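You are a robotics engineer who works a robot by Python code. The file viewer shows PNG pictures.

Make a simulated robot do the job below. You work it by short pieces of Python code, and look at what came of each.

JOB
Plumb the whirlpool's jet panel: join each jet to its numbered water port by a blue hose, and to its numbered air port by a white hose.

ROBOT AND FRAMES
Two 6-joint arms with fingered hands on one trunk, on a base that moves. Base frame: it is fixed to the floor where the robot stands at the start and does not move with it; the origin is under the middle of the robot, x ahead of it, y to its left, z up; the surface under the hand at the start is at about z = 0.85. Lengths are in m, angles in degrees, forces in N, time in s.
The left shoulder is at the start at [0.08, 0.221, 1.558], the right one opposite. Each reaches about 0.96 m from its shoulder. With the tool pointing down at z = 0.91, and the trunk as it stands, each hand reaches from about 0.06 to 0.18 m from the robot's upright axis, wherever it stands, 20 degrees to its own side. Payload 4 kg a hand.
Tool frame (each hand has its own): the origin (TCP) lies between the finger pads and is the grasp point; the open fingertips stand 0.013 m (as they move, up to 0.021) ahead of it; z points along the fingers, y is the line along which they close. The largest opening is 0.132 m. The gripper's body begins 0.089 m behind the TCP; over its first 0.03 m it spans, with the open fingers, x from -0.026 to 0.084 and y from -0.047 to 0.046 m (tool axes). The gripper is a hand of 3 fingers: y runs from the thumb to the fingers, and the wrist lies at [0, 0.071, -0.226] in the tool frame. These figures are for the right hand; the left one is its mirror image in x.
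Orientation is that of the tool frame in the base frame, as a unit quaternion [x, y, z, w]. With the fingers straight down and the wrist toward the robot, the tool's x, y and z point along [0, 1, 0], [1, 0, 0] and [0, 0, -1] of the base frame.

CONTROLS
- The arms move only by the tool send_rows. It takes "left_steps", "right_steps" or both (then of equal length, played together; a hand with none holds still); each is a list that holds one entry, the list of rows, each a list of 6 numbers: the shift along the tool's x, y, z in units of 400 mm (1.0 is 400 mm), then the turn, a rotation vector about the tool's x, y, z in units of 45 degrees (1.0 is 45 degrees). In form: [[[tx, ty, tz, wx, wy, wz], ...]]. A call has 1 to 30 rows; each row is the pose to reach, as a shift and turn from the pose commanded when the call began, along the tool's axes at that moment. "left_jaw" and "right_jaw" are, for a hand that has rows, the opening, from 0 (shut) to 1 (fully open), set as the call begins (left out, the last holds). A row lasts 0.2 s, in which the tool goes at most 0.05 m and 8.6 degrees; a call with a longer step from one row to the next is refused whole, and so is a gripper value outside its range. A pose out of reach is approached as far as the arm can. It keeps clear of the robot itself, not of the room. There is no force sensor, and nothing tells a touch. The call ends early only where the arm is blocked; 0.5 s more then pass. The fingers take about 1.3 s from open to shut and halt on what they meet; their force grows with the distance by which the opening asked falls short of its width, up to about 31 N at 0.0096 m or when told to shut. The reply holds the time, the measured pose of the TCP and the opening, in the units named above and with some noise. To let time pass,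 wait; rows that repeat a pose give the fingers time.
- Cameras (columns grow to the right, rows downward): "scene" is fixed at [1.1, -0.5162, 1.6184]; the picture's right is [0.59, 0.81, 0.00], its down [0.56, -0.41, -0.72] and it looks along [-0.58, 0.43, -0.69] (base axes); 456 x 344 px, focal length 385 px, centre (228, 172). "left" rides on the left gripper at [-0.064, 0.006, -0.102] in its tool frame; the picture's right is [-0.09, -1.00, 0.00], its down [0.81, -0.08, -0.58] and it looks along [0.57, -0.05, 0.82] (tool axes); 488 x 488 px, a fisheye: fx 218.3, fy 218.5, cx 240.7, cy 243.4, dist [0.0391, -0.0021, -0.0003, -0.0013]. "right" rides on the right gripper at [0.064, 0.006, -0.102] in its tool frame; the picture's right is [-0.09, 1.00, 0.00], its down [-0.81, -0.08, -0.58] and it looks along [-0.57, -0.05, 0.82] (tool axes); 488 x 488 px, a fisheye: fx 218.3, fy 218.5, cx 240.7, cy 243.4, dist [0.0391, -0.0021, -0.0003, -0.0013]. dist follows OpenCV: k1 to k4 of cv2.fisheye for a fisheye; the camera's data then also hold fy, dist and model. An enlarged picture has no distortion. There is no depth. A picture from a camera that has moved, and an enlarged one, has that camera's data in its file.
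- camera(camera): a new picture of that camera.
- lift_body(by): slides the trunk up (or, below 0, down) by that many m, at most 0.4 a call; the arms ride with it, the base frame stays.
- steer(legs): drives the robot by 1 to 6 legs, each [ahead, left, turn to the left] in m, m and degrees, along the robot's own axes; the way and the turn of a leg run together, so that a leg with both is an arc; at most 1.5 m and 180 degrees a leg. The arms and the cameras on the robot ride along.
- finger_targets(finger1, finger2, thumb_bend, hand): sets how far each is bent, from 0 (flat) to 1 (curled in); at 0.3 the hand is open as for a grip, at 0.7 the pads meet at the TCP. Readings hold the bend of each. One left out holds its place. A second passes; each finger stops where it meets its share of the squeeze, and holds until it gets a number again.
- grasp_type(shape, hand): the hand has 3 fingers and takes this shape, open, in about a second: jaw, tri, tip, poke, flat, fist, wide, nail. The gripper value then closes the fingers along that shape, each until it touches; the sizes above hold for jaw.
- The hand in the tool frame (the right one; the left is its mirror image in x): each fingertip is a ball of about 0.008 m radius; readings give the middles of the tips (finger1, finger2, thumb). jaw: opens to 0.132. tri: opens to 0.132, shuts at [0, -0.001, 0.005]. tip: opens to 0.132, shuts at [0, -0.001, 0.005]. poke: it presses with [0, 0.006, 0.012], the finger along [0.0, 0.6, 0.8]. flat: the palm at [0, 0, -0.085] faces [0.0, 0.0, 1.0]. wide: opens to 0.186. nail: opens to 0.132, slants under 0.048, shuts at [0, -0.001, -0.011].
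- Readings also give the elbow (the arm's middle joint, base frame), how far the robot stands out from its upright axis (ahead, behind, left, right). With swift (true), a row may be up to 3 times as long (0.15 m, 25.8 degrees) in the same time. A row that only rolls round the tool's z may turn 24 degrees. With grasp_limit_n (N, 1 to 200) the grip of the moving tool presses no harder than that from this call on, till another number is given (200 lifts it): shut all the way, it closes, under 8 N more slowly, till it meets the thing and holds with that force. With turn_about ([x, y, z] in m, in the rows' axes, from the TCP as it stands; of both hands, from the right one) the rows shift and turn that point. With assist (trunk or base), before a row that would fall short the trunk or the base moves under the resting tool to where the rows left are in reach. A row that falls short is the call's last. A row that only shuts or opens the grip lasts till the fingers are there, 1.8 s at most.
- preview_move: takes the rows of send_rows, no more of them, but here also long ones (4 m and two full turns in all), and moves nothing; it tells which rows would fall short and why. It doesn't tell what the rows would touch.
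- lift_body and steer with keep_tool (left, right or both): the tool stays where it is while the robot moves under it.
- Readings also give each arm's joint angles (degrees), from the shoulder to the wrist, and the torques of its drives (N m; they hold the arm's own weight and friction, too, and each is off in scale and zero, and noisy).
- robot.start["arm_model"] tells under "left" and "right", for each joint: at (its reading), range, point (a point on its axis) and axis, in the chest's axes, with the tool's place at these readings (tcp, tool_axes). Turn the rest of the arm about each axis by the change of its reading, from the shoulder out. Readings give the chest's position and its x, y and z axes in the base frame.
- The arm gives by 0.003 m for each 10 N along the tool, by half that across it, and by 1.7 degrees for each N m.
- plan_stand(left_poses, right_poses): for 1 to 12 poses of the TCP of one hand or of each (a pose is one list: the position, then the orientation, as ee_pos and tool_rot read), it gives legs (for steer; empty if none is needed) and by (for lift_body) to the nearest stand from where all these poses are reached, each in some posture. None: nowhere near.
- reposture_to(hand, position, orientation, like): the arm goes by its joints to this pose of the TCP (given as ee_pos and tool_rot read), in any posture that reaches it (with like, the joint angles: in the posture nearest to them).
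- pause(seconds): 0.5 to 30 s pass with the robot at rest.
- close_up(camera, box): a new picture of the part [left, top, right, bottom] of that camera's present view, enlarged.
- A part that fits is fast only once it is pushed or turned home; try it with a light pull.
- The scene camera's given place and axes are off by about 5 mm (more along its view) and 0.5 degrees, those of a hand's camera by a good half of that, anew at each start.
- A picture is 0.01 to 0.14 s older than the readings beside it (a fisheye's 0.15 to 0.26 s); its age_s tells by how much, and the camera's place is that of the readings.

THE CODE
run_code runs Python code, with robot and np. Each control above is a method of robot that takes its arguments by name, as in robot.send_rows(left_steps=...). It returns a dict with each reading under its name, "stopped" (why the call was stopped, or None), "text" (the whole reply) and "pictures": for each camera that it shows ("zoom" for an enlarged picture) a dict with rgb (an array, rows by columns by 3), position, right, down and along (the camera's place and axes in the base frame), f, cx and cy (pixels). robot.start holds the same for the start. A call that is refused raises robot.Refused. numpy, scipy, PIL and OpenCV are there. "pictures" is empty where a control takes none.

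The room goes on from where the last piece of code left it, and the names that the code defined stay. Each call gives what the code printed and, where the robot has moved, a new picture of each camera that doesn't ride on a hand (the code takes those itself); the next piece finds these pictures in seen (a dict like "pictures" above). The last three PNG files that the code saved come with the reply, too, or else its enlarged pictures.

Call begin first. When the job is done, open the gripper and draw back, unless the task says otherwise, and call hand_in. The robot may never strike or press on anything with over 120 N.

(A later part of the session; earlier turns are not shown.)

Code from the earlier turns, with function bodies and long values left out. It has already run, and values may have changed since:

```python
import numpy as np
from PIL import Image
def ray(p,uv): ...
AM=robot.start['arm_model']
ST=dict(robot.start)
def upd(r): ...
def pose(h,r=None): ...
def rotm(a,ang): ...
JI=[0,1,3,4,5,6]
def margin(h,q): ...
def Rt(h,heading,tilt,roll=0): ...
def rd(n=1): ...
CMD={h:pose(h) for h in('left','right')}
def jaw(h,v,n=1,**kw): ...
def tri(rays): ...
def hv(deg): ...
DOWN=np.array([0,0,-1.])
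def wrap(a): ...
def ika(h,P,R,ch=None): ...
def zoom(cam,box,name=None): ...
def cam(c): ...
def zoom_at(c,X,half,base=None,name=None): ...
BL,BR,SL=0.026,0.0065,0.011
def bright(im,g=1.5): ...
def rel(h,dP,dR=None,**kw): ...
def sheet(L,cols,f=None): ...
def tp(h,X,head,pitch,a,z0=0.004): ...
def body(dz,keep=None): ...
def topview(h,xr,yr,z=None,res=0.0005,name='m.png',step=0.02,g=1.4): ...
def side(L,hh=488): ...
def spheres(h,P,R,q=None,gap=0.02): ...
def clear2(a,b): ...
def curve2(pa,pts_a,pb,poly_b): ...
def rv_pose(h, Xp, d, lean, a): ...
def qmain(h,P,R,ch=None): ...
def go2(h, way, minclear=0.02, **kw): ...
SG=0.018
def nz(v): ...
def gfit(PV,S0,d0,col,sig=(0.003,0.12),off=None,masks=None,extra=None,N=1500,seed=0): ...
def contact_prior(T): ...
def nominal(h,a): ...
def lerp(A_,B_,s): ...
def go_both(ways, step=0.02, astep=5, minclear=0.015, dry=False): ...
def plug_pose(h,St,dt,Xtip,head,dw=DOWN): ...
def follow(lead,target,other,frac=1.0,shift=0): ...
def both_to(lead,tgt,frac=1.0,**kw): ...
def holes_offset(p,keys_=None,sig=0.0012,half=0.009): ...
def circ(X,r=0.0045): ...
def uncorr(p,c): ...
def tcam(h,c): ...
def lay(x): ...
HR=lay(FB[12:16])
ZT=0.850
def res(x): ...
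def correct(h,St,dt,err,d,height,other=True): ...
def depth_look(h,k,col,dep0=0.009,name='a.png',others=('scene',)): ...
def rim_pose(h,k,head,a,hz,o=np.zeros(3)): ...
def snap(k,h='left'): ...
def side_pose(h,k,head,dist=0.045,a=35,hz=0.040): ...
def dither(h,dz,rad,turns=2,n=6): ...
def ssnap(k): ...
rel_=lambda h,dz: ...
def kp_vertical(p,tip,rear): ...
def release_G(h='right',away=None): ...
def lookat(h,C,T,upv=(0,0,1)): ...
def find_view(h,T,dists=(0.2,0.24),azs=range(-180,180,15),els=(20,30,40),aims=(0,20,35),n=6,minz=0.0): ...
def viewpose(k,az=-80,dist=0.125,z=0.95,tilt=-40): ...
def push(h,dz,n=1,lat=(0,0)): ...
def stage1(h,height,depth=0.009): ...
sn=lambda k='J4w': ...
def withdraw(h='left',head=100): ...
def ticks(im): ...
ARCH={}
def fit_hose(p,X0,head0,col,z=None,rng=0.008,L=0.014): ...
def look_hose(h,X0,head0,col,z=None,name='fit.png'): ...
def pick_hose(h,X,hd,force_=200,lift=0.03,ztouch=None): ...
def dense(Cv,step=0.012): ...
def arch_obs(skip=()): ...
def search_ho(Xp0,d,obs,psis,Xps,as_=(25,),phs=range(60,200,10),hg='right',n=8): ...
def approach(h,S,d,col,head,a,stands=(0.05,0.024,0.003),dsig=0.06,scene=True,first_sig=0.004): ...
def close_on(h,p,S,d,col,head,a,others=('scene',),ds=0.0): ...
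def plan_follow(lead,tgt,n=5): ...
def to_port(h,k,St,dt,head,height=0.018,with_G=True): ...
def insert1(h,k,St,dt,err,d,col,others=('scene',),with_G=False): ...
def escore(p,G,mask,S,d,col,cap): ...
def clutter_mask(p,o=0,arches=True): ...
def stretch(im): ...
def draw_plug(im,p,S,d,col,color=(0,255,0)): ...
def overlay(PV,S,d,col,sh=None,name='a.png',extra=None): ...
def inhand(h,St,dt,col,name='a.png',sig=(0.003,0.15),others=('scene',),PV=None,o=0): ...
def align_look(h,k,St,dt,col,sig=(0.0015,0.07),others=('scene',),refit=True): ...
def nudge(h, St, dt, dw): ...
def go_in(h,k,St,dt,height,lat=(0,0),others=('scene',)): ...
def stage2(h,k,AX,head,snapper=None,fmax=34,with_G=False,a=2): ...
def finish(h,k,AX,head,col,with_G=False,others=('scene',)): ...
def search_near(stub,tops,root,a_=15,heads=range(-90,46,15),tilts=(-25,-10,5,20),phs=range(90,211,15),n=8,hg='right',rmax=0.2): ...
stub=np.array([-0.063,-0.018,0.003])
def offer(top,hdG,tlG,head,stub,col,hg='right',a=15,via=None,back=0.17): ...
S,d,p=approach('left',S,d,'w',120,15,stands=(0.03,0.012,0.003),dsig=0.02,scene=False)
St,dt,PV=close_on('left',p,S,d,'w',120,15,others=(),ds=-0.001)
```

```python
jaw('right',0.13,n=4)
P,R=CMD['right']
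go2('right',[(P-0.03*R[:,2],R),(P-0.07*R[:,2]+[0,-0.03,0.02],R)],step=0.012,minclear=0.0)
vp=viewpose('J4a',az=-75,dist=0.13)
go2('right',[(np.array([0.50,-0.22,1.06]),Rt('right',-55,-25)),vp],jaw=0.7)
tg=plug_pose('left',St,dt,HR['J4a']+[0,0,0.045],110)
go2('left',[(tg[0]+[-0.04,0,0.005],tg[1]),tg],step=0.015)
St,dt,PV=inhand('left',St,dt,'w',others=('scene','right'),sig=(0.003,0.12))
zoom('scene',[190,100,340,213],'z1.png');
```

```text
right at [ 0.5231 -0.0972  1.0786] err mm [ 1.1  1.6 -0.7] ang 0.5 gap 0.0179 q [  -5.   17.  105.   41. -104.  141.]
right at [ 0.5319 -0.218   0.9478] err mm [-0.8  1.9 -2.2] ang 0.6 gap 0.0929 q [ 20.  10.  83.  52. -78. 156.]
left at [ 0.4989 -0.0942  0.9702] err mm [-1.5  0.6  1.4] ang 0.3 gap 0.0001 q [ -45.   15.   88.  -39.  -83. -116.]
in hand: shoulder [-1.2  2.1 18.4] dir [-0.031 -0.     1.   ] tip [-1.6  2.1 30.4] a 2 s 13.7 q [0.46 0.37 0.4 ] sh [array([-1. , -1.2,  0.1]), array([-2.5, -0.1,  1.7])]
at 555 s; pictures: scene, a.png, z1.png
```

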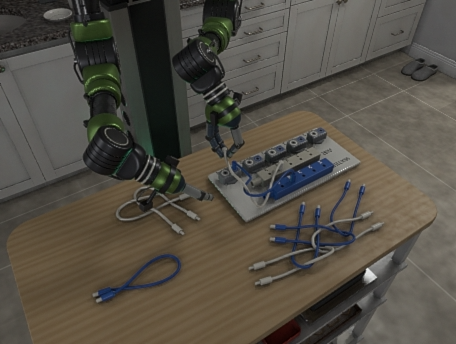

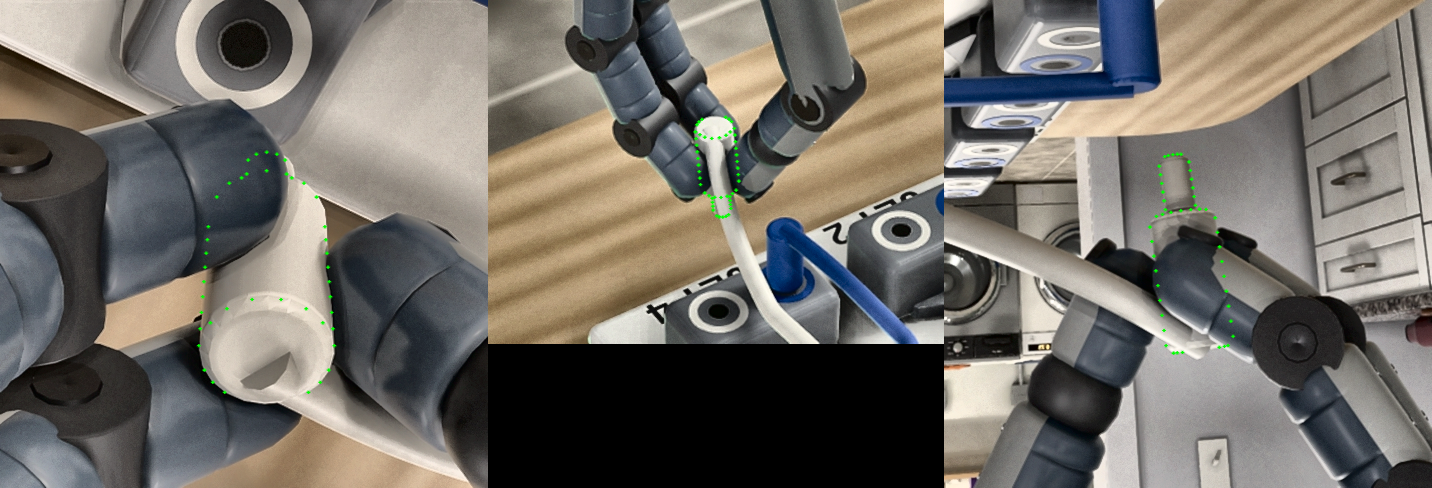

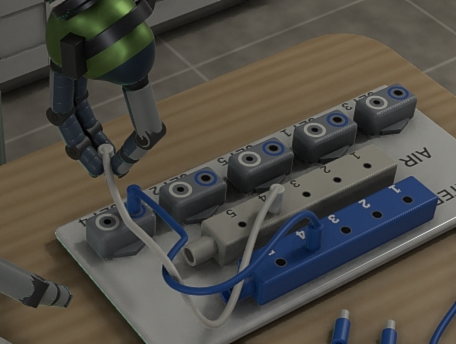

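```python
go2('left',plug_pose('left',St,dt,HR['J4a']+[0.002,0.0005,0.005],110),step=0.01)
St,dt,err,d=align_look('left','J4a',St,dt,'w',others=('scene','right'),refit=False)
```

```text
left at [ 0.5008 -0.0932  0.9317] err mm [-2.4  0.6  2.7] ang 0.1 gap 0.0 q [ -43.   16.   82.  -35.  -78. -115.]
offset [0.8 0.7 0.2] ['J2a'] own hole None | tip - hole mm [-0.1  2.   7.1] tilt [-0.1  0.1]
at 557 s; pictures: scene, a.png
```

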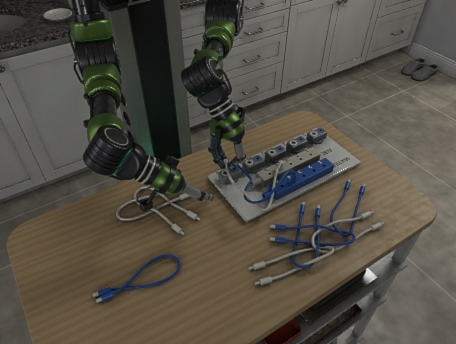

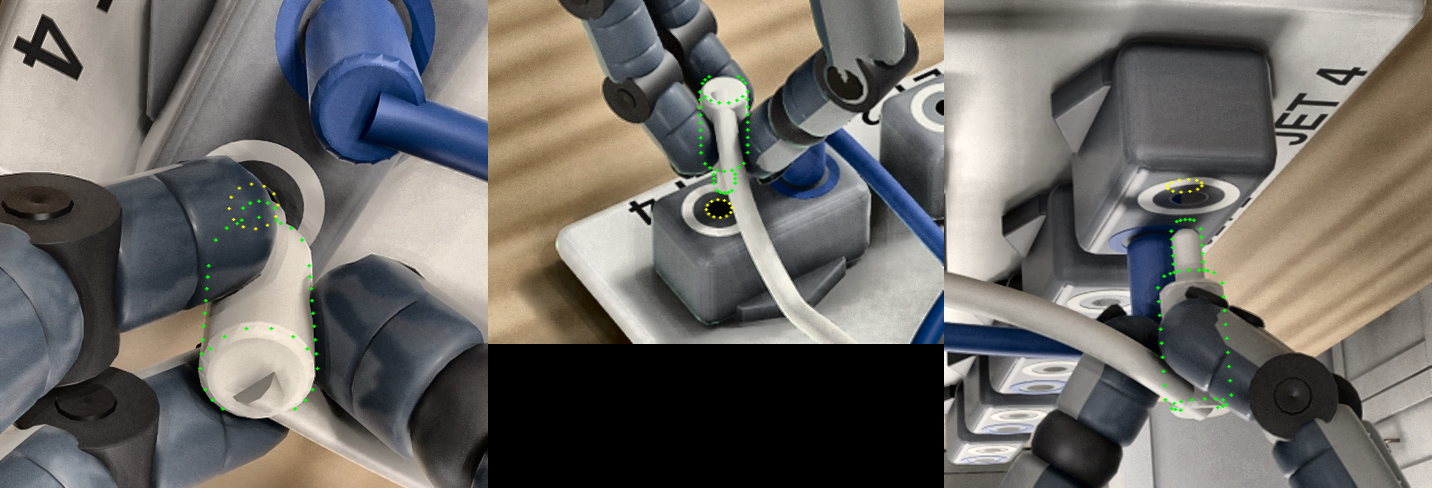

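```python
correct('left',St,dt,np.array([0.001,0.0004,0.0068]),d,0.002,other=False)
def raw_views(k,cams=('scene','right'),name='a.png'):
    rd(); Image.fromarray(side([stretch(bright(zoom_at(c,HR[k]+[0,0,0.006],41 if c!='scene' else 16)['rgb'],1.3)) for c in cams])).save(name)
raw_views('J4a')
```

```text
at 559 s; pictures: scene, a.png
```

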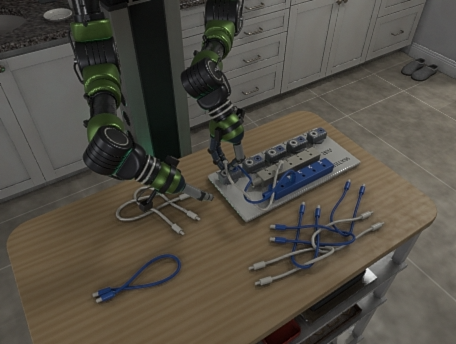

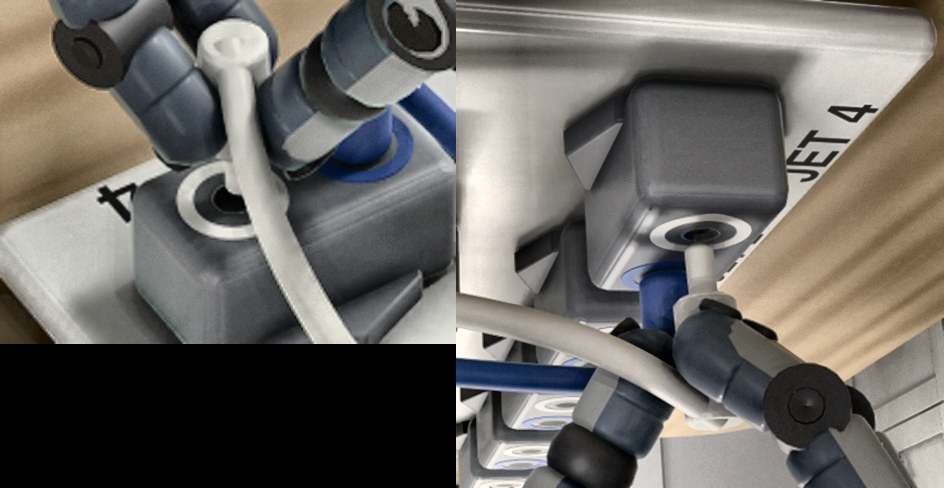

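```python
AX=go_in('left','J4a',St,dt,0.0022,lat=(-0.0006,-0.0013),others=('scene','right'))
```

```text
stage1 (cmd, meas, F) [(1.5, 0.6, 2.6), (4.0, 2.9, 5.9), (6.5, 4.2, 7.4), (9.0, 6.8, 7.0)]
axis offset [ 0.4 -1.2 -2. ]
at 563 s; pictures: scene, b.png
```

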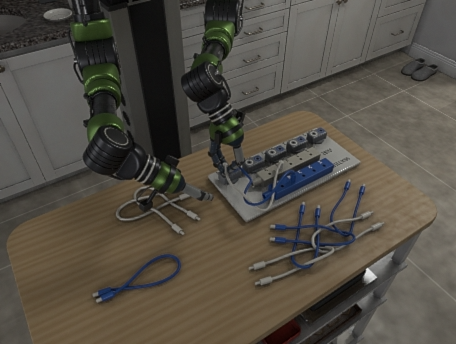

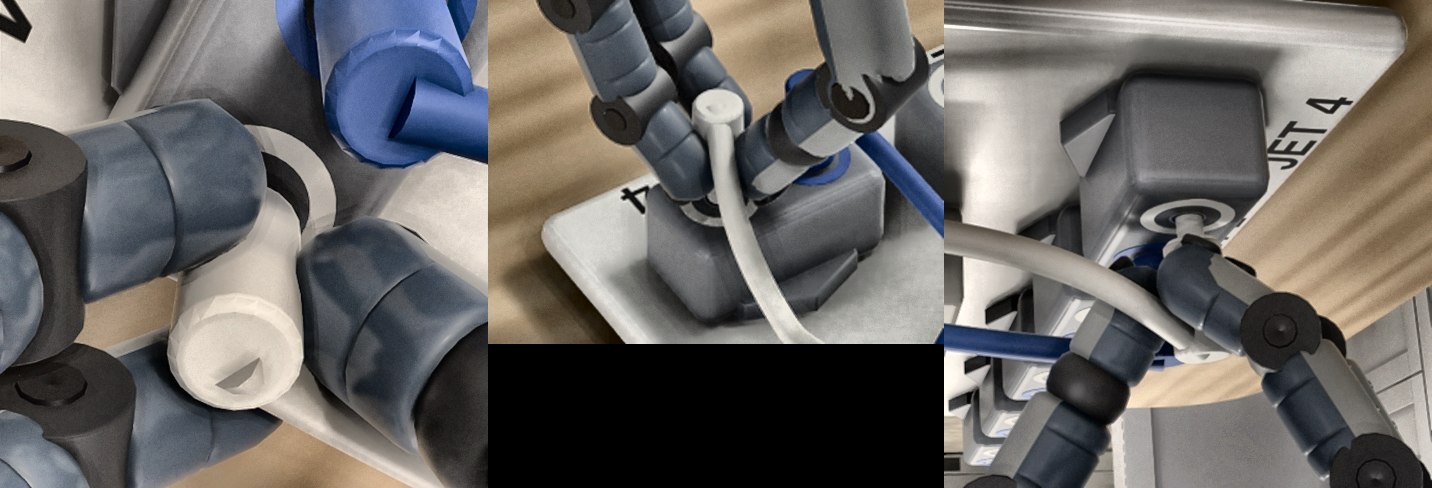

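```python
import inspect
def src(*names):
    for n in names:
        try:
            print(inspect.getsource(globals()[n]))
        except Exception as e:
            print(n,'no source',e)
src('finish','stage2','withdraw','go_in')
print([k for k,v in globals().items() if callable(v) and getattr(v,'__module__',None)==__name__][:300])
```

```text
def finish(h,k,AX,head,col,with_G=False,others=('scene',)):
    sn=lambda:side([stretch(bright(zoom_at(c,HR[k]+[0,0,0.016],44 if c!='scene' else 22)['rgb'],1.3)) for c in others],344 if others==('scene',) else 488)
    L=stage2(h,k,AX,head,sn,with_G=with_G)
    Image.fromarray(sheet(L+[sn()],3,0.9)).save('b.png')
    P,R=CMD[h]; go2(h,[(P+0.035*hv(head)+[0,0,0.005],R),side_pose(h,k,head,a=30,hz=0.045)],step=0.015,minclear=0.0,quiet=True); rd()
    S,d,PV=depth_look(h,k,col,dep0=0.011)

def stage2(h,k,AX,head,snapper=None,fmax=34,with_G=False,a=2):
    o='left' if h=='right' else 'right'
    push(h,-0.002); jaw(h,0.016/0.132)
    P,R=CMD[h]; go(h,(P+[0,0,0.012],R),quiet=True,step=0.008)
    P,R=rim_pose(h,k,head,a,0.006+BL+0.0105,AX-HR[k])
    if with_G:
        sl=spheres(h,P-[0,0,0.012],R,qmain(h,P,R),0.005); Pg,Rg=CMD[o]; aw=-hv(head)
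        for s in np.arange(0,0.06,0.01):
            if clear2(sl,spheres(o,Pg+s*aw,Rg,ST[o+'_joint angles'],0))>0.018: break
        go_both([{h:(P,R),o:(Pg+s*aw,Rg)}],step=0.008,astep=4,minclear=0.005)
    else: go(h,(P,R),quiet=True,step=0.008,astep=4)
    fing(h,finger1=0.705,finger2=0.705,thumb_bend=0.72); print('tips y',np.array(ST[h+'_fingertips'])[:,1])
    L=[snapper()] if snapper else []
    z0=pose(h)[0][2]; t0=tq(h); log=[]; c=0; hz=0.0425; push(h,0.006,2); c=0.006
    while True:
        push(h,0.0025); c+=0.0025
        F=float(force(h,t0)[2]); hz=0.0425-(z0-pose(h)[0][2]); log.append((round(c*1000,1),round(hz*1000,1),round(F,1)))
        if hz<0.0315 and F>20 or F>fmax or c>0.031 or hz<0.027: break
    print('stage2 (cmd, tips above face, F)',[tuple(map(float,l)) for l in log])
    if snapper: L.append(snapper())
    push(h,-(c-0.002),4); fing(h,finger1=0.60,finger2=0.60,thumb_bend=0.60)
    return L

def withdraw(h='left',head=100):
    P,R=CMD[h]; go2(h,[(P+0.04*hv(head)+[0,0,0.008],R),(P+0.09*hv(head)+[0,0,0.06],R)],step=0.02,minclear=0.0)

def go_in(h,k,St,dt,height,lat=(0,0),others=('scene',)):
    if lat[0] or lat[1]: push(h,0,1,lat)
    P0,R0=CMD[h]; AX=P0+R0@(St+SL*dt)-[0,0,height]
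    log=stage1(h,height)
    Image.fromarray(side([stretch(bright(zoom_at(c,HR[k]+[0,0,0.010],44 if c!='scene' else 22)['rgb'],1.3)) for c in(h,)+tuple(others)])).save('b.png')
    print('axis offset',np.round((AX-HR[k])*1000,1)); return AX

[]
at 563 s; pictures: none, as the robot has not moved
```

```python
k='J4a'
sn=lambda:side([stretch(bright(zoom_at(c,HR[k]+[0,0,0.016],44 if c!='scene' else 22)['rgb'],1.3)) for c in ('scene','right')],488)
L=stage2('left',k,AX,110,sn)
Image.fromarray(sheet(L+[sn()],2,0.8)).save('b.png')
print(pose('left')[0])
```

```text
tips y [ 0.0091  0.0103 -0.0098]
stage2 (cmd, tips above face, F) [(8.5, 36.0, 7.1), (11.0, 35.6, 6.8), (13.5, 34.2, 11.7), (16.0, 31.8, 14.2), (18.5, 27.8, 11.0), (21.0, 27.8, 16.4), (23.5, 25.2, 16.3)]
[ 0.5024 -0.0909  0.9381]
at 577 s; pictures: scene, b.png
```

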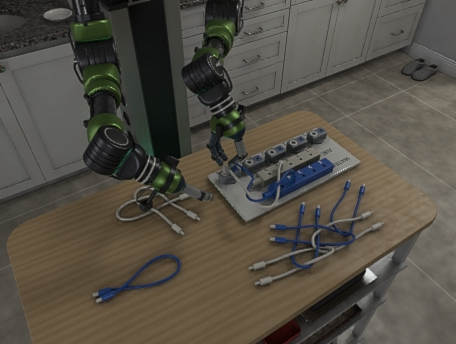

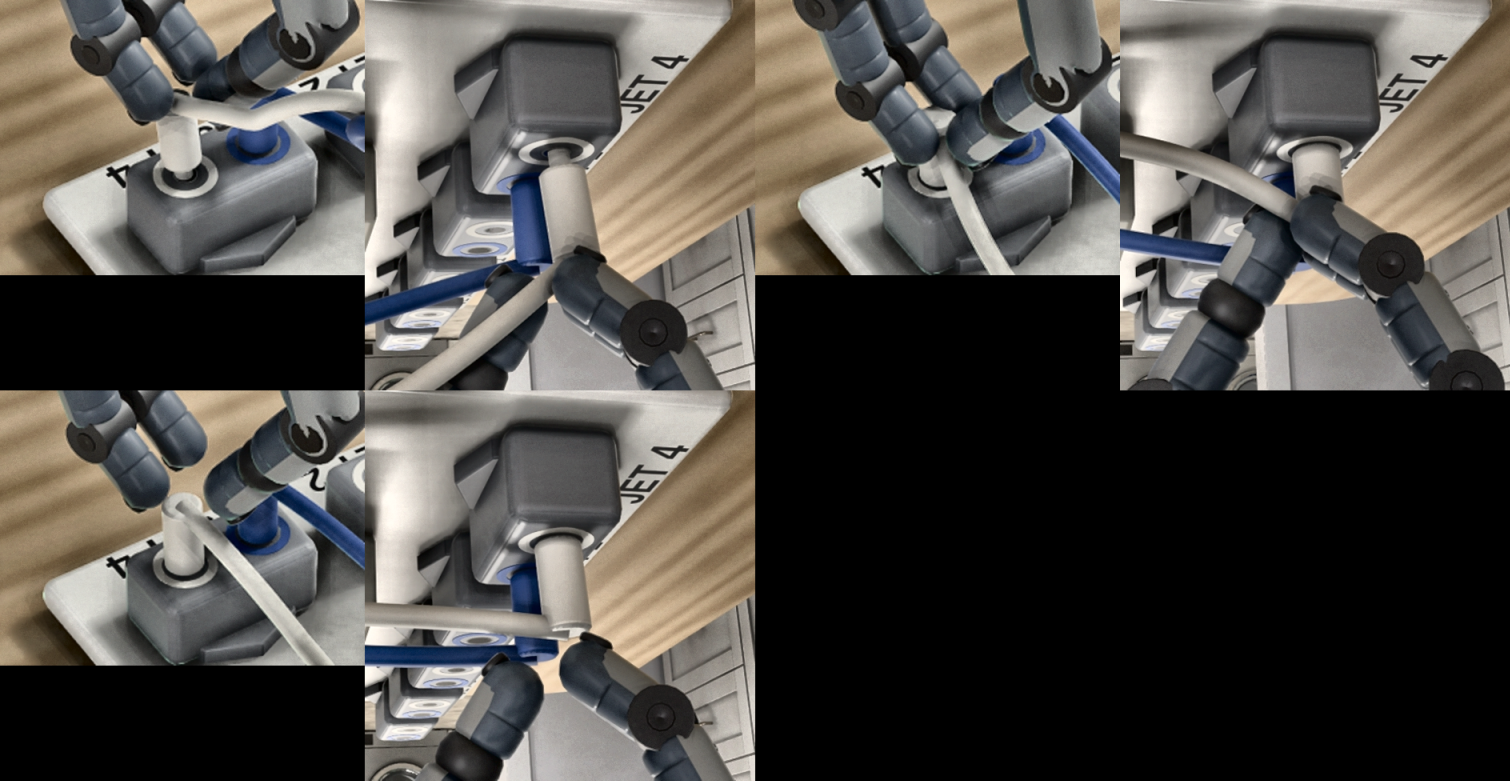

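```python
P,R=CMD['left']; go2('left',[(P+[0,0,0.03],R),(P+0.06*hv(110)+[0,0,0.09],R)],step=0.02,minclear=0.0)
rd()
PV=[zoom_at('right',HR[k]+[0,0,0.012],41),zoom_at('scene',HR[k]+[0,0,0.012],20)]
def pr(S,d):
    Y=S+d*((HR[k][2]-S[:,2])/d[:,2])[:,None]; return -0.5*(((Y-HR[k])[:,:2]/0.0015)**2).sum(1)
S,d,sh,q=gfit(PV,HR[k]+[0,0,0.001],DOWN,'w',(0.003,0.06),off=[0.001,0.001],extra=pr)
overlay(PV,S,d,'w',sh); print((S-HR[k])*1000,d,q)
Image.fromarray(side([stretch(bright(p['rgb'],1.3)) for p in PV])).save('b.png')
zoom('scene',[190,100,360,228],'c.png')
```

```text
left at [ 0.4825 -0.0361  1.0277] err mm [-1.1  1.2  1.7] ang 0.3 gap 0.0358 q [ -40.   10.  106.  -33.  -91. -128.]
[-0.6714  0.1432  1.8546] [ 0.0374  0.026  -0.999 ] [0.47 0.42]
at 580 s; pictures: scene, a.png, b.png, c.png
```

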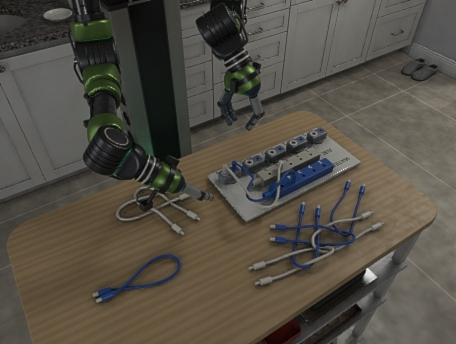

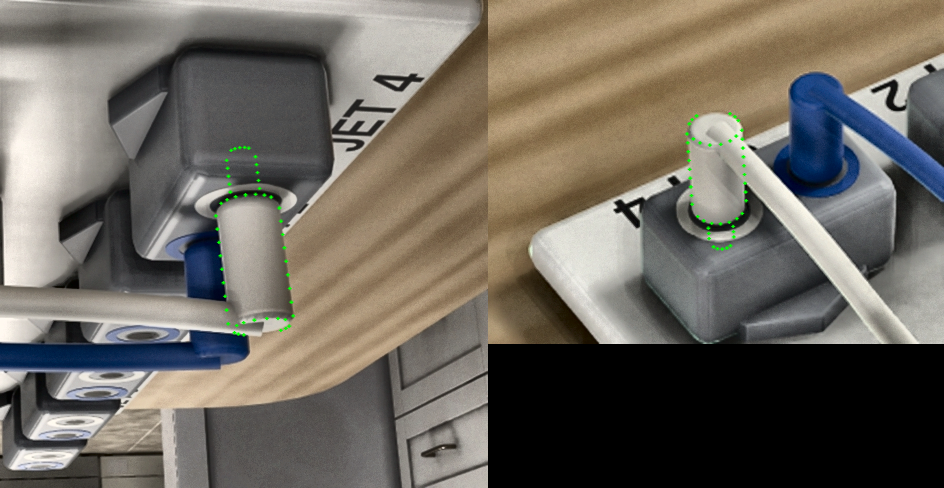

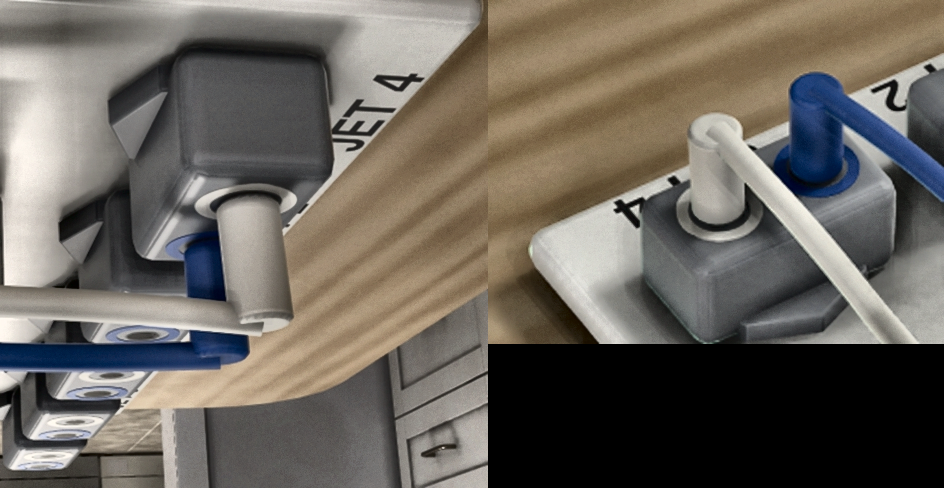

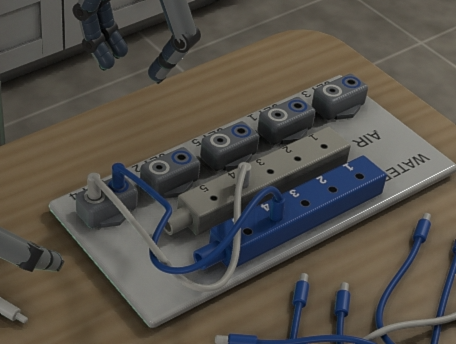

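```python
import time
P,R=CMD['right']; go2('right',[(P+[0,-0.03,0.06],R),(P+[0,-0.08,0.16],Rt('right',-60,-10))],step=0.03)
Rl=Rt('left',100,-5); go2('left',(np.array([0.585,0.02,1.03]),Rl),step=0.03)
p1=topview('left',(0.46,0.72),(-0.15,0.11),z=0.8935,res=0.0004,name='m.png')
s1=zoom('scene',[205,135,310,214]); Image.fromarray(ticks(bright(s1['rgb'],1.5))).save('c.png')
Image.fromarray(ticks(bright(p1['rgb'],1.4))).save('a.png')
```

```text
right at [ 0.5331 -0.302   1.1082] err mm [ 0.4 -2.1 -1.8] ang 0.2 gap 0.0929 q [  20.   16.  112.   36. -102.  150.]
left at [0.5824 0.0222 1.0309] err mm [-2.6  2.2  0.9] ang 0.3 gap 0.0358 q [ -24.   16.   98.  -18.  -78. -146.]
at 583 s; pictures: scene, m.png, c.png, a.png
```

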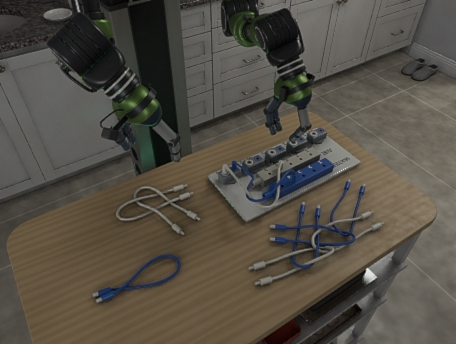

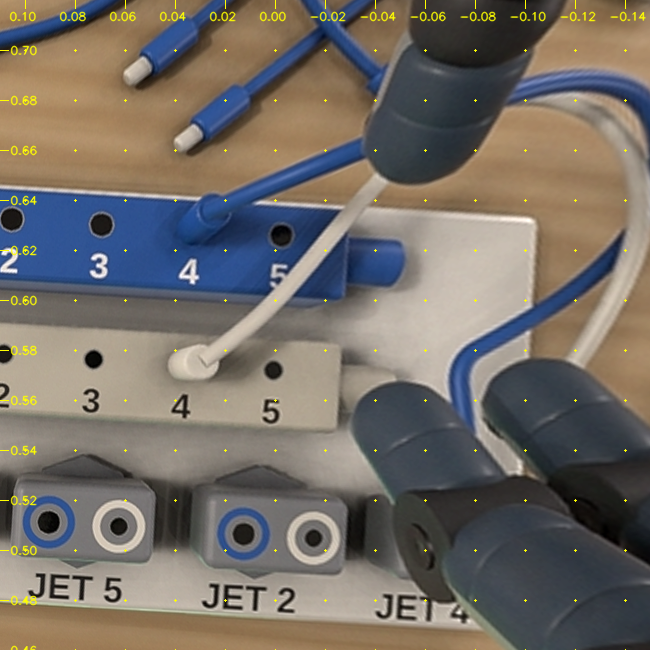

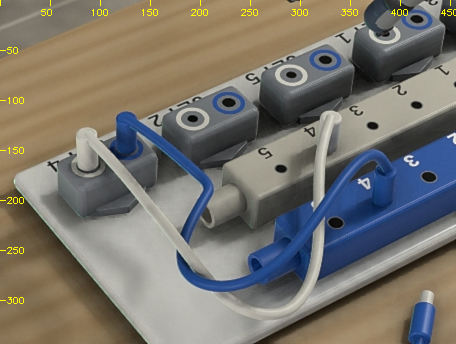

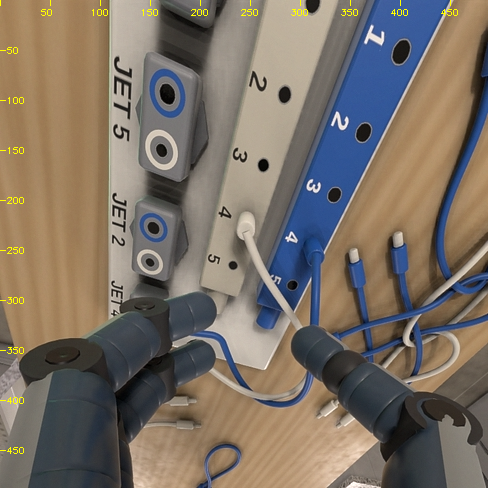

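```python
cw=curve2(p1,[(247,226),(258,255),(275,288),(297,326),(305,385),(290,396),(265,397),(240,388),(215,372)],s1,[(331,118),(324,140),(320,180),(318,220),(315,260),(305,290),(285,310),(262,315),(235,305),(205,275),(170,240),(130,185),(100,145),(88,136)])
cb=curve2(p1,[(315,247),(319,265),(318,300),(316,325),(305,395),(290,405),(270,406),(250,392),(235,365),(222,342),(210,336)],s1,[(385,172),(380,158),(368,157),(345,180),(320,215),(290,250),(260,277),(230,285),(200,282),(183,262),(188,230),(205,200),(207,182),(180,158),(150,133),(127,118)])
print(cw);print(cb)
print({k:np.round(v,4).tolist() for k,v in HR.items()})
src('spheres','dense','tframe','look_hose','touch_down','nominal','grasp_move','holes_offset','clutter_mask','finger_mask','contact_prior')
```

```text
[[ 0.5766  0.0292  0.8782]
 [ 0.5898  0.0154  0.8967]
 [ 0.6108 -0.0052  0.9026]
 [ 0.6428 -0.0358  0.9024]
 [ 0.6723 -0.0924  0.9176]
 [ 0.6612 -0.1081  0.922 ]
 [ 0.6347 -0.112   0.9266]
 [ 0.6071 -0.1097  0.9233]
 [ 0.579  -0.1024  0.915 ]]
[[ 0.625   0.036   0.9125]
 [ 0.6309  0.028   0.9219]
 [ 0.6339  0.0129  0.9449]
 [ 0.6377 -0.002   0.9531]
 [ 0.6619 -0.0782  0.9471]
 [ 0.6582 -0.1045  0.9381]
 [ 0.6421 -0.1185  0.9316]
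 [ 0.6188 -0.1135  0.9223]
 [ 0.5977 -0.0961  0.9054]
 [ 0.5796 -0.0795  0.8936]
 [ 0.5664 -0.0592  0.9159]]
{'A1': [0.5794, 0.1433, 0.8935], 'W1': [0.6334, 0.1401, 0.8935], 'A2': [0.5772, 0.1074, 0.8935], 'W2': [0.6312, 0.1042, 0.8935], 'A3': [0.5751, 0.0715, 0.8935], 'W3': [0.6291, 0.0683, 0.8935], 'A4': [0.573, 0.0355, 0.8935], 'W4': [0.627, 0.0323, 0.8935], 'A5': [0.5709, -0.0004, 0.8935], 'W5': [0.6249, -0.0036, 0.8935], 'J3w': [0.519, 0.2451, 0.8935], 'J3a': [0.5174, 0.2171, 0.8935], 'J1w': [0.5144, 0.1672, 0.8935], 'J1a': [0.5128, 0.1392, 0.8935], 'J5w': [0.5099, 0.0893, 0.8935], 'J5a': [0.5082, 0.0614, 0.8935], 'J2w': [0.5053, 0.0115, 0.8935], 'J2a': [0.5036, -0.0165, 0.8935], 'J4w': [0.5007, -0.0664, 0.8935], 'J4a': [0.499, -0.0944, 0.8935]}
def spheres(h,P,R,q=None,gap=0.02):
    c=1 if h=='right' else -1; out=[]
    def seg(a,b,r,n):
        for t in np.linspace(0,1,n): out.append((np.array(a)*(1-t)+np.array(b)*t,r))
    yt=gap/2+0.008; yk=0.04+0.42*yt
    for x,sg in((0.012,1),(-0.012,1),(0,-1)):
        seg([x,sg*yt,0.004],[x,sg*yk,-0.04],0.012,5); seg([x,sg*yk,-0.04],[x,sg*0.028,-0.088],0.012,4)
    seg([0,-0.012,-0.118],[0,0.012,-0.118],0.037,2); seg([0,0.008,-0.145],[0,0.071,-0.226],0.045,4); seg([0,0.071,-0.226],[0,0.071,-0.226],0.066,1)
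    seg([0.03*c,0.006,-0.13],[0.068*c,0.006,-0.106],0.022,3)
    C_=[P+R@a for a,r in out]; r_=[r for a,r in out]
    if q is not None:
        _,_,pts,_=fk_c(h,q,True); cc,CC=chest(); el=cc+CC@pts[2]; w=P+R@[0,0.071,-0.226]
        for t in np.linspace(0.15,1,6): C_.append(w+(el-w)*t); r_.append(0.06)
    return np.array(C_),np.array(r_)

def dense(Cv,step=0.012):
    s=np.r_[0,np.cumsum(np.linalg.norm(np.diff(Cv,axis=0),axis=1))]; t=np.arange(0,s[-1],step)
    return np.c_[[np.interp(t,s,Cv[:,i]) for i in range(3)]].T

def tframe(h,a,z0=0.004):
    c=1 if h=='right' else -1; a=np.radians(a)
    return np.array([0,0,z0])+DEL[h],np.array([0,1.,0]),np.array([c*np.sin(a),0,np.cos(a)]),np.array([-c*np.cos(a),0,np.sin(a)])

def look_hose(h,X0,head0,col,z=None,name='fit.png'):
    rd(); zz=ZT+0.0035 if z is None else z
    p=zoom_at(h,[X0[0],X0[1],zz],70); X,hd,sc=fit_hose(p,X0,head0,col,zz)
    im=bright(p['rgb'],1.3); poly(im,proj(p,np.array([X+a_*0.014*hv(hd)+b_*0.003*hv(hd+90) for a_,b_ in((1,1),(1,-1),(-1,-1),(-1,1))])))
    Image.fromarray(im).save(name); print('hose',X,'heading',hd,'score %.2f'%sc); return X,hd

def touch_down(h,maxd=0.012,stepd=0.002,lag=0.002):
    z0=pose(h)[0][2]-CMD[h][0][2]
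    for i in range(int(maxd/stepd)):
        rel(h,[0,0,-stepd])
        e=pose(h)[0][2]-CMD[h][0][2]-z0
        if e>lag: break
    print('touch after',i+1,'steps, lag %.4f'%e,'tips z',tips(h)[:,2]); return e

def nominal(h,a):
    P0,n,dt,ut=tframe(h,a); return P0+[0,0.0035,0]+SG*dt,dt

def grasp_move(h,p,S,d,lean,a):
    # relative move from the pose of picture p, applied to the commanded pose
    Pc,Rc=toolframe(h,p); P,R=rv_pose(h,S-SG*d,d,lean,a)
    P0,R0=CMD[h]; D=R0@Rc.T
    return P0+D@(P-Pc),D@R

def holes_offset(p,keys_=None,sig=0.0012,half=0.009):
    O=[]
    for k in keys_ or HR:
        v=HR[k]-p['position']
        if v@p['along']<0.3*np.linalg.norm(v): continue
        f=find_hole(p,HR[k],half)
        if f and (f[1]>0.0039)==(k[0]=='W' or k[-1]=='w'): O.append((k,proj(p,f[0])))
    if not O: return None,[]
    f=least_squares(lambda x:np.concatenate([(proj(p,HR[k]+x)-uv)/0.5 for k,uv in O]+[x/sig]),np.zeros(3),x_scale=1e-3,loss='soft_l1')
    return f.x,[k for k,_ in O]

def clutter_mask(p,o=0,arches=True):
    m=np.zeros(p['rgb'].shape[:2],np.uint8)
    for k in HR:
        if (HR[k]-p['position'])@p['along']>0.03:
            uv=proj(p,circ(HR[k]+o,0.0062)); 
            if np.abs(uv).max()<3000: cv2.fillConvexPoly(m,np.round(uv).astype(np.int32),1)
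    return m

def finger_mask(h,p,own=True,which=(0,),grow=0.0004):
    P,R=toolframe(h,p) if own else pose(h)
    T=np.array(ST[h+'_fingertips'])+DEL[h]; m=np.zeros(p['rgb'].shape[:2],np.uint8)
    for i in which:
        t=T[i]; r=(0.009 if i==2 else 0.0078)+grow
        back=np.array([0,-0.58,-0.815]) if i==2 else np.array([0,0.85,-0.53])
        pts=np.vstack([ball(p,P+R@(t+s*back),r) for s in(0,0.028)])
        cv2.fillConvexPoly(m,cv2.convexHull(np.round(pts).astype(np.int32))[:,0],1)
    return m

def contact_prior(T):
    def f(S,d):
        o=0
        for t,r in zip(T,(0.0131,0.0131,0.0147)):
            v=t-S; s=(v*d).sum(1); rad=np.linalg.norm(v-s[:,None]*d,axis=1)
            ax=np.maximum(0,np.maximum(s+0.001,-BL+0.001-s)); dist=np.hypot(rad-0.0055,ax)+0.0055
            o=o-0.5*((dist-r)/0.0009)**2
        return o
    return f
at 583 s; pictures: none, as the robot has not moved
```

```python
ARCH.clear()
ARCH['W4']=np.vstack([HR['W4']+[0,0,0.0],HR['W4']+[0,0,0.026],cb[2:10],HR['J4w']+[0,0,0.026],HR['J4w']])
ARCH['A4']=np.vstack([HR['A4'],HR['A4']+[0,0,0.026],[0.60,0.003,0.935],[0.64,-0.04,0.93],cw[4:9],HR['J4a']+[0,0,0.026],HR['J4a']])
go2('left',tp('left',[0.56,0.24,1.08],110,90,35),step=0.04,jaw=0.3)
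r=upd(robot.grasp_type(shape='jaw',hand='right')); print(ST['right_finger_gap'])
go2('right',(np.array([0.60,-0.44,1.02]),Rt('right',-60,-5)),step=0.04)
p2=topview('right',(0.50,0.76),(-0.60,-0.32),res=0.0004)
s2=zoom('scene',[80,235,200,325]); Image.fromarray(ticks(bright(s2['rgb'],1.5))).save('c.png')
```

```text
left at [0.5588 0.2435 1.085 ] err mm [-0.4  1.3  1.7] ang 0.3 gap 0.039 q [  18.    5.  115.   26.  -75. -162.]
0.1322
right at [ 0.6006 -0.441   1.0189] err mm [ 0.6 -1.  -1.1] ang 0.6 gap 0.1322 q [ 30.  27.  80.  36. -88. 126.]
at 588 s; pictures: scene, m.png, c.png
```

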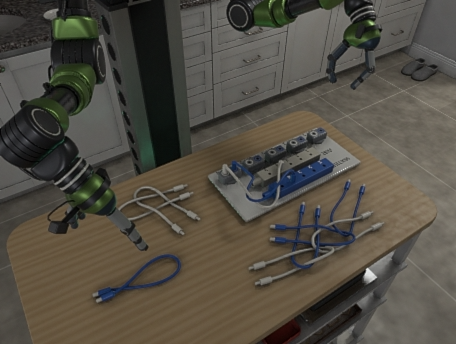

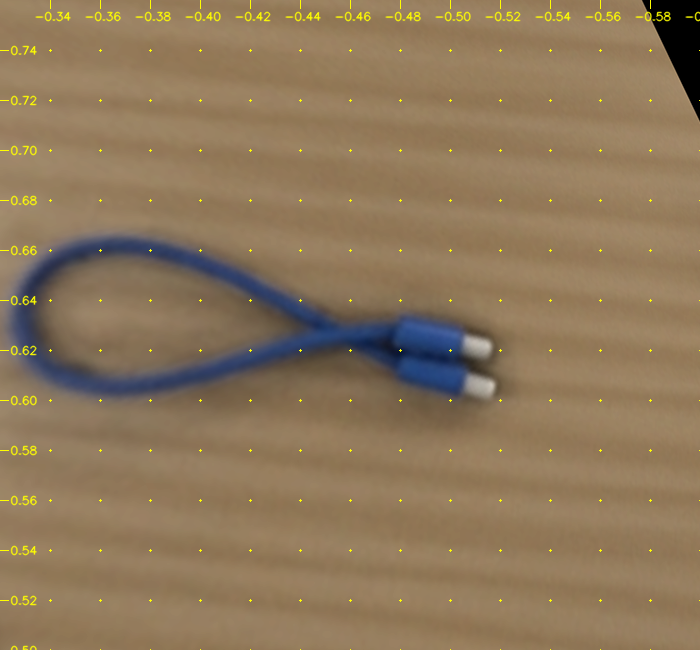

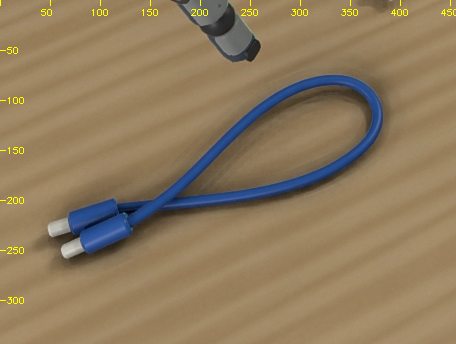

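```python
X=np.array([0.6135,-0.408,ZT+0.010])
print(ST['chest position'])
for dz in (0,-0.1):
  for hd in (-80,-40,0,40,70,90,103,120):
    P,R=tp('right',X,hd,0,90); ss=ika('right',P-[0,0,dz],R)
    print(dz,hd,[(np.round(q[JI]).astype(int).tolist(),round(margin('right',q))) for q in ss[:2]] if ss else None)
print(np.array(AM['right']['range'])[JI],np.array(AM['left']['range'])[JI])
```

```text
[0.0044, -0.0017, 1.5022]
0 -80 [([23, 21, 63, -153, 52, -44], 11), ([23, 21, 63, 27, -52, 136], 36)]
0 -40 [([26, 29, 49, -139, 72, -87], 25), ([26, 29, 49, 41, -72, 93], 43)]
0 0 None
0 40 None
0 70 None
0 90 None
0 103 None
0 120 None
-0.1 -80 [([23, 20, 81, -158, 67, -35], 6), ([23, 20, 81, 22, -67, 145], 27)]
-0.1 -40 [([26, 26, 71, -141, 87, -75], 23), ([26, 26, 71, 39, -87, 105], 28)]
-0.1 0 [([26, 36, 55, -143, 107, -109], 8), ([26, 36, 55, 37, -107, 71], 8)]
-0.1 40 [([22, 45, 39, -160, 119, -148], -4), ([22, 45, 39, 20, -119, 32], -4)]
-0.1 70 [([19, 48, 33, -179, 121, -179], -15), ([19, 48, 33, 1, -121, 1], -6)]
-0.1 90 [([17, 47, 35, 167, 120, 160], -5), ([17, 47, 35, -13, -120, -20], -5)]
-0.1 103 [([16, 45, 39, 159, 119, 147], -4), ([16, 45, 39, -21, -119, -33], -4)]
-0.1 120 [([14, 41, 46, 150, 115, 130], 0), ([14, 41, 46, -30, -115, -50], 0)]
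[[-107.  107.]
 [ -66.  124.]
 [   2.  147.]
 [-164.  164.]
 [-115.  115.]
 [-172.  172.]] [[-107.  107.]
 [ -66.  124.]
 [   2.  147.]
 [-164.  164.]
 [-115.  115.]
 [-172.  172.]]
at 588 s; pictures: none, as the robot has not moved
```

```python
print({k:v for k,v in ST.items() if 'stand' in k or 'out' in k})
go2('right',(np.array([0.60,-0.40,1.10]),Rt('right',-30,0)),step=0.04,jaw=0.25)
go2('left',tp('left',[0.56,0.24,1.18],110,90,35),step=0.04)
body(-0.09)
X=np.array([0.633,-0.329,ZT+0.004])
for hd in (-10,0,10,20):
    P,R=tp('right',X+[0,0,.006],hd,0,90); q=qmain('right',P,R); print(hd,None if q is None else (np.round(q[JI]),margin('right',q)))
go2('right',tp('right',X+[0,0,.07],0,0,80))
X,hd=look_hose('right',X,0,'b')
```

```text
{'stands out': [0.68, 0.29, 0.397, 0.56], 'right hand out of reach, approached as far as the arm can': 'row 1 (row 1: joint 5 at its end (1 is at the shoulder); short by 0.003 m and 7.0 degrees)', "right joints allow a turn about the tool's z of": [40.0, -50.0], 'left hand out of reach, approached as far as the arm can': 'row 1', "left joints allow a turn about the tool's z of": [10.0, -70.0]}
right at [ 0.6016 -0.4008  1.0995] err mm [ 1.6 -0.8 -0.5] ang 0.2 gap 0.0371 q [  26.   30.   88.   43. -109.  112.]
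left at [0.5575 0.2441 1.1829] err mm [-1.7  1.9 -0.4] ang 0.1 gap 0.0389 q [  18.   13.  124.   25.  -90. -154.]
chest [0.0036, -0.0007, 1.4175] None
-10 (array([ 18.,  31.,  60.,  40., -97.,  85.]), np.float64(18.494557311569125))
0 (array([  18.,   34.,   56.,   39., -101.,   76.]), np.float64(13.67259588518614))
10 (array([  17.,   36.,   52.,   36., -106.,   67.]), np.float64(9.340272825694328))
20 (array([  17.,   39.,   47.,   33., -109.,   58.]), np.float64(5.627725907499311))
right at [ 0.6305 -0.3279  0.9269] err mm [-1.8  1.1 -1. ] ang 0.4 gap 0.0331 q [  19.   26.   79.   42. -107.   79.]
hose [ 0.6329 -0.326   0.8535] heading 2.5 score 1.06
at 594 s; pictures: scene, fit.png
```

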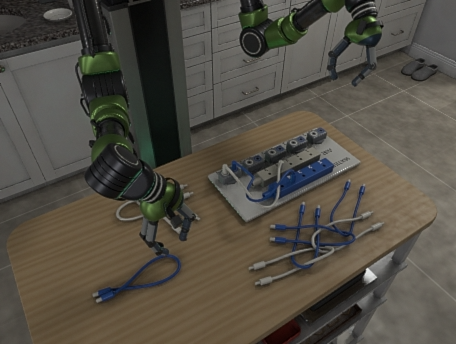

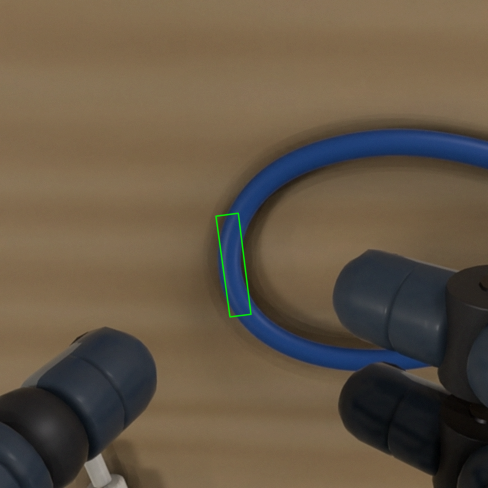

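```python
pick_hose('right',X+[0,-0.003,0],hd,force_=10)
rel('right',[0,-0.03,0.05],step=0.012); rel('right',[0,-0.05,0.06],step=0.012)
s2=zoom('scene',[40,170,240,320]); Image.fromarray(ticks(bright(s2['rgb'],1.5))).save('c.png')
```

```text
touch after 4 steps, lag 0.0040 tips z [0.8599 0.8593 0.8609]
closed [ 0.0049  0.0057 -0.0114]
lifted [ 0.0049  0.0068 -0.0097]
check right rows 7 bad 1 margin 0 maxstep 2 q [  25.   42.   66.   42. -115.   81.]
Traceback (most recent call last):
  File "code127", line 3, in <module>
    rel('right',[0,-0.03,0.05],step=0.012); rel('right',[0,-0.05,0.06],step=0.012)
                                            ~~~^^^^^^^^^^^^^^^^^^^^^^^^^^^^^^^^^^^
  File "code26", line 3, in rel
    P,R=CMD[h]; return go(h,(P+np.asarray(dP,float),R if dR is None else dR@R),quiet=True,**kw)
                       ~~^^^^^^^^^^^^^^^^^^^^^^^^^^^^^^^^^^^^^^^^^^^^^^^^^^^^^^^^^^^^^^^^^^^^^^
  File "code15", line 8, in go
    check(h,rows); raise RuntimeError('path not feasible')
                   ^^^^^^^^^^^^^^^^^^^^^^^^^^^^^^^^^^^^^^^
RuntimeError: path not feasible
at 605 s; pictures: scene
```

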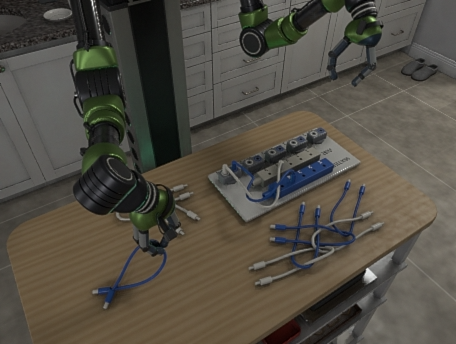

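```python
body(0.06)
P,R=CMD['right']
go2('right',[(np.array([0.63,-0.42,1.03]),Rt('right',-20,0)),(np.array([0.62,-0.47,1.03]),Rt('right',-60,0)),(np.array([0.64,-0.49,1.03]),Rt('right',-100,0))],step=0.02,astep=5)
upd(robot.pause(seconds=1))
s2=zoom('scene',[20,170,240,336]); Image.fromarray(ticks(bright(s2['rgb'],1.5))).save('c.png')
pr_=cam('right'); Image.fromarray(ticks(bright(pr_['rgb'],1.3))).save('a.png')
```

```text
chest [0.003, -0.0009, 1.4732] None
right at [ 0.6395 -0.4903  1.031 ] err mm [-0.5 -0.3  1. ] ang 0.4 gap 0.0003 q [ 28.  30.  82.  12. -74. 162.]
at 613 s; pictures: scene, c.png, a.png
```

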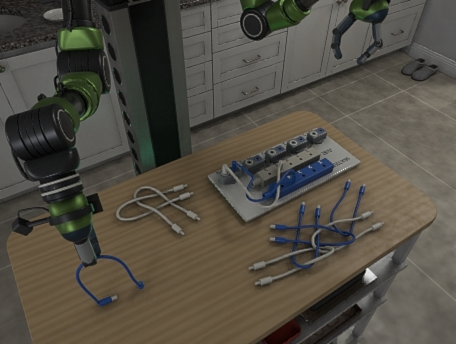

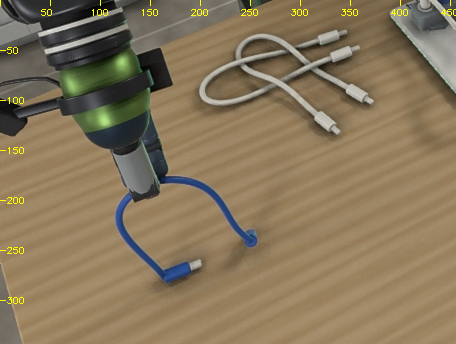

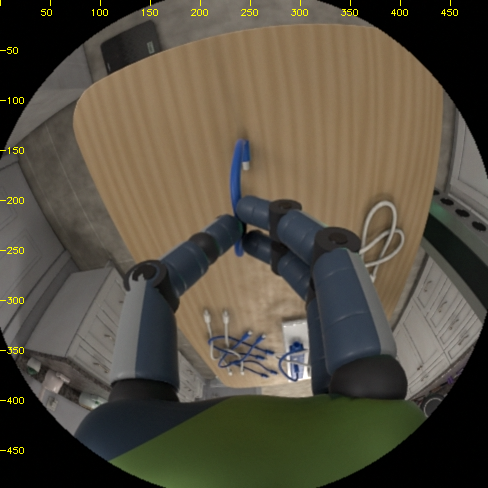

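```python
P,R=CMD['right']
go2('right',(np.array([0.64,-0.44,1.10]),Rt('right',-90,0)),step=0.02,astep=5)
upd(robot.pause(seconds=1.5))
s2=zoom_at('scene',[0.64,-0.44,1.0],62); pr_=zoom_at('right',[0.64,-0.44,0.94],70)
Image.fromarray(side([ticks(bright(s2['rgb'],1.5)),ticks(bright(pr_['rgb'],1.3))])).save('a.png')
```

```text
right at [ 0.6398 -0.4402  1.101 ] err mm [-0.2 -0.2  1. ] ang 0.2 gap 0.0003 q [ 24.  31.  92.  15. -86. 160.]
at 616 s; pictures: scene, a.png
```

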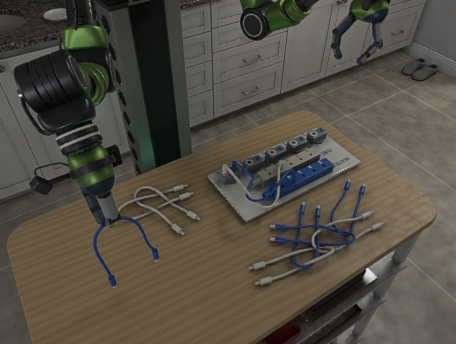

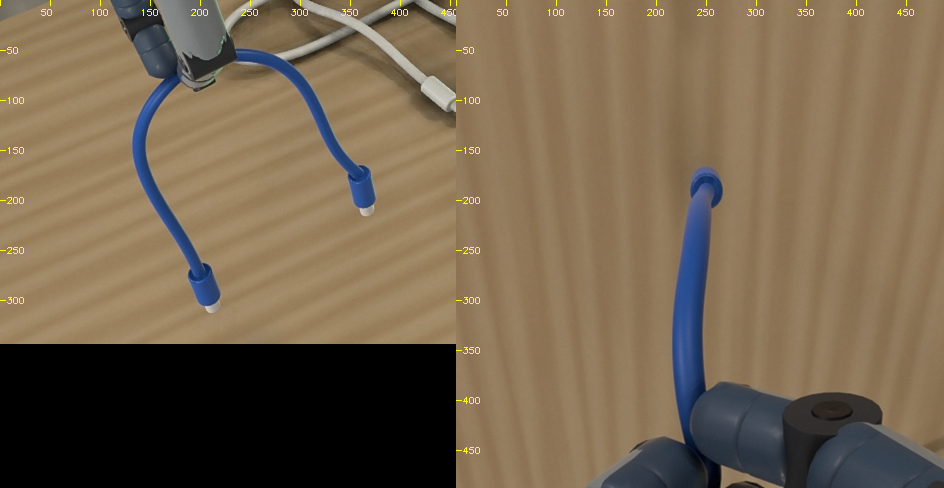

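```python
Xa=tri([ray(s2,(200,270)),ray(pr_,(706-456,190))]); print('cam-side plug top',Xa, Xa[0]-pose('right')[0])
body(0.03)
for X_ in ([0.58,-0.05,1.00],[0.58,-0.05,1.10]):
  for tl in (30,45,60):
    print(X_,tl,[(hd,(lambda q:None if q is None else round(margin('right',q)))(qmain('right',np.array(X_),Rt('right',hd,tl)))) for hd in (20,40,60,80,100,120)])
# rolled poses: fingers toward heading, pitched down, hose axis level
def Rr(h,head,pitch,spin=0):
    z=hv(head)*np.cos(np.radians(pitch))+DOWN*np.sin(np.radians(pitch)); x=hv(head+90)
    return np.array([x,np.cross(z,x),z]).T@rotm([0,0,1],np.radians(spin))
for X_ in ([0.57,-0.02,1.06],):
  for pt in (15,30,45):
    for sp in (0,45,90):
      print(X_,pt,sp,[(hd,(lambda q:None if q is None else round(margin('right',q)))(qmain('right',np.array(X_),Rr('right',hd,pt,sp)))) for hd in (20,40,60,80,100,120)])
print(Rr('right',40,35,90),Rt('right',40,55))
```

```text
cam-side plug top (array([ 0.6352, -0.4709,  0.9273]), [0.1, 0.1]) [-0.0047 -0.0307 -0.1737]
chest [0.0049, -0.0005, 1.5012] None
[0.58, -0.05, 1.0] 30 [(20, 28), (40, 13), (60, -1), (80, -12), (100, -18), (120, -18)]
[0.58, -0.05, 1.0] 45 [(20, 41), (40, 21), (60, 4), (80, -9), (100, -16), (120, None)]
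[0.58, -0.05, 1.0] 60 [(20, 47), (40, 28), (60, 8), (80, -7), (100, -9), (120, None)]
[0.58, -0.05, 1.1] 30 [(20, 17), (40, 3), (60, -11), (80, -23), (100, -32), (120, -35)]
[0.58, -0.05, 1.1] 45 [(20, 30), (40, 12), (60, -4), (80, -18), (100, -29), (120, -32)]
[0.58, -0.05, 1.1] 60 [(20, 32), (40, 21), (60, 2), (80, -14), (100, -26), (120, -22)]
[0.57, -0.02, 1.06] 15 0 [(20, 33), (40, 36), (60, 30), (80, 20), (100, 12), (120, 9)]
[0.57, -0.02, 1.06] 15 45 [(20, 36), (40, 30), (60, 13), (80, -1), (100, -8), (120, 0)]
[0.57, -0.02, 1.06] 15 90 [(20, 42), (40, 34), (60, 11), (80, -7), (100, -18), (120, None)]
[0.57, -0.02, 1.06] 30 0 [(20, 20), (40, 19), (60, 15), (80, 11), (100, 7), (120, 6)]
[0.57, -0.02, 1.06] 30 45 [(20, 30), (40, 16), (60, 3), (80, -7), (100, -13), (120, -11)]
[0.57, -0.02, 1.06] 30 90 [(20, 36), (40, 28), (60, 7), (80, -9), (100, -21), (120, None)]
[0.57, -0.02, 1.06] 45 0 [(20, 1), (40, 1), (60, 1), (80, 2), (100, 3), (120, 5)]
[0.57, -0.02, 1.06] 45 45 [(20, 12), (40, 2), (60, -8), (80, -15), (100, -17), (120, -15)]
[0.57, -0.02, 1.06] 45 90 [(20, 36), (40, 19), (60, 2), (80, -13), (100, -23), (120, -25)]
[[ 0.4394  0.6428  0.6275]
 [ 0.3687 -0.766   0.5265]
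 [ 0.8192  0.     -0.5736]] [[ 0.4394  0.6428  0.6275]
 [ 0.3687 -0.766   0.5265]
 [ 0.8192  0.     -0.5736]]
at 617 s; pictures: scene
```

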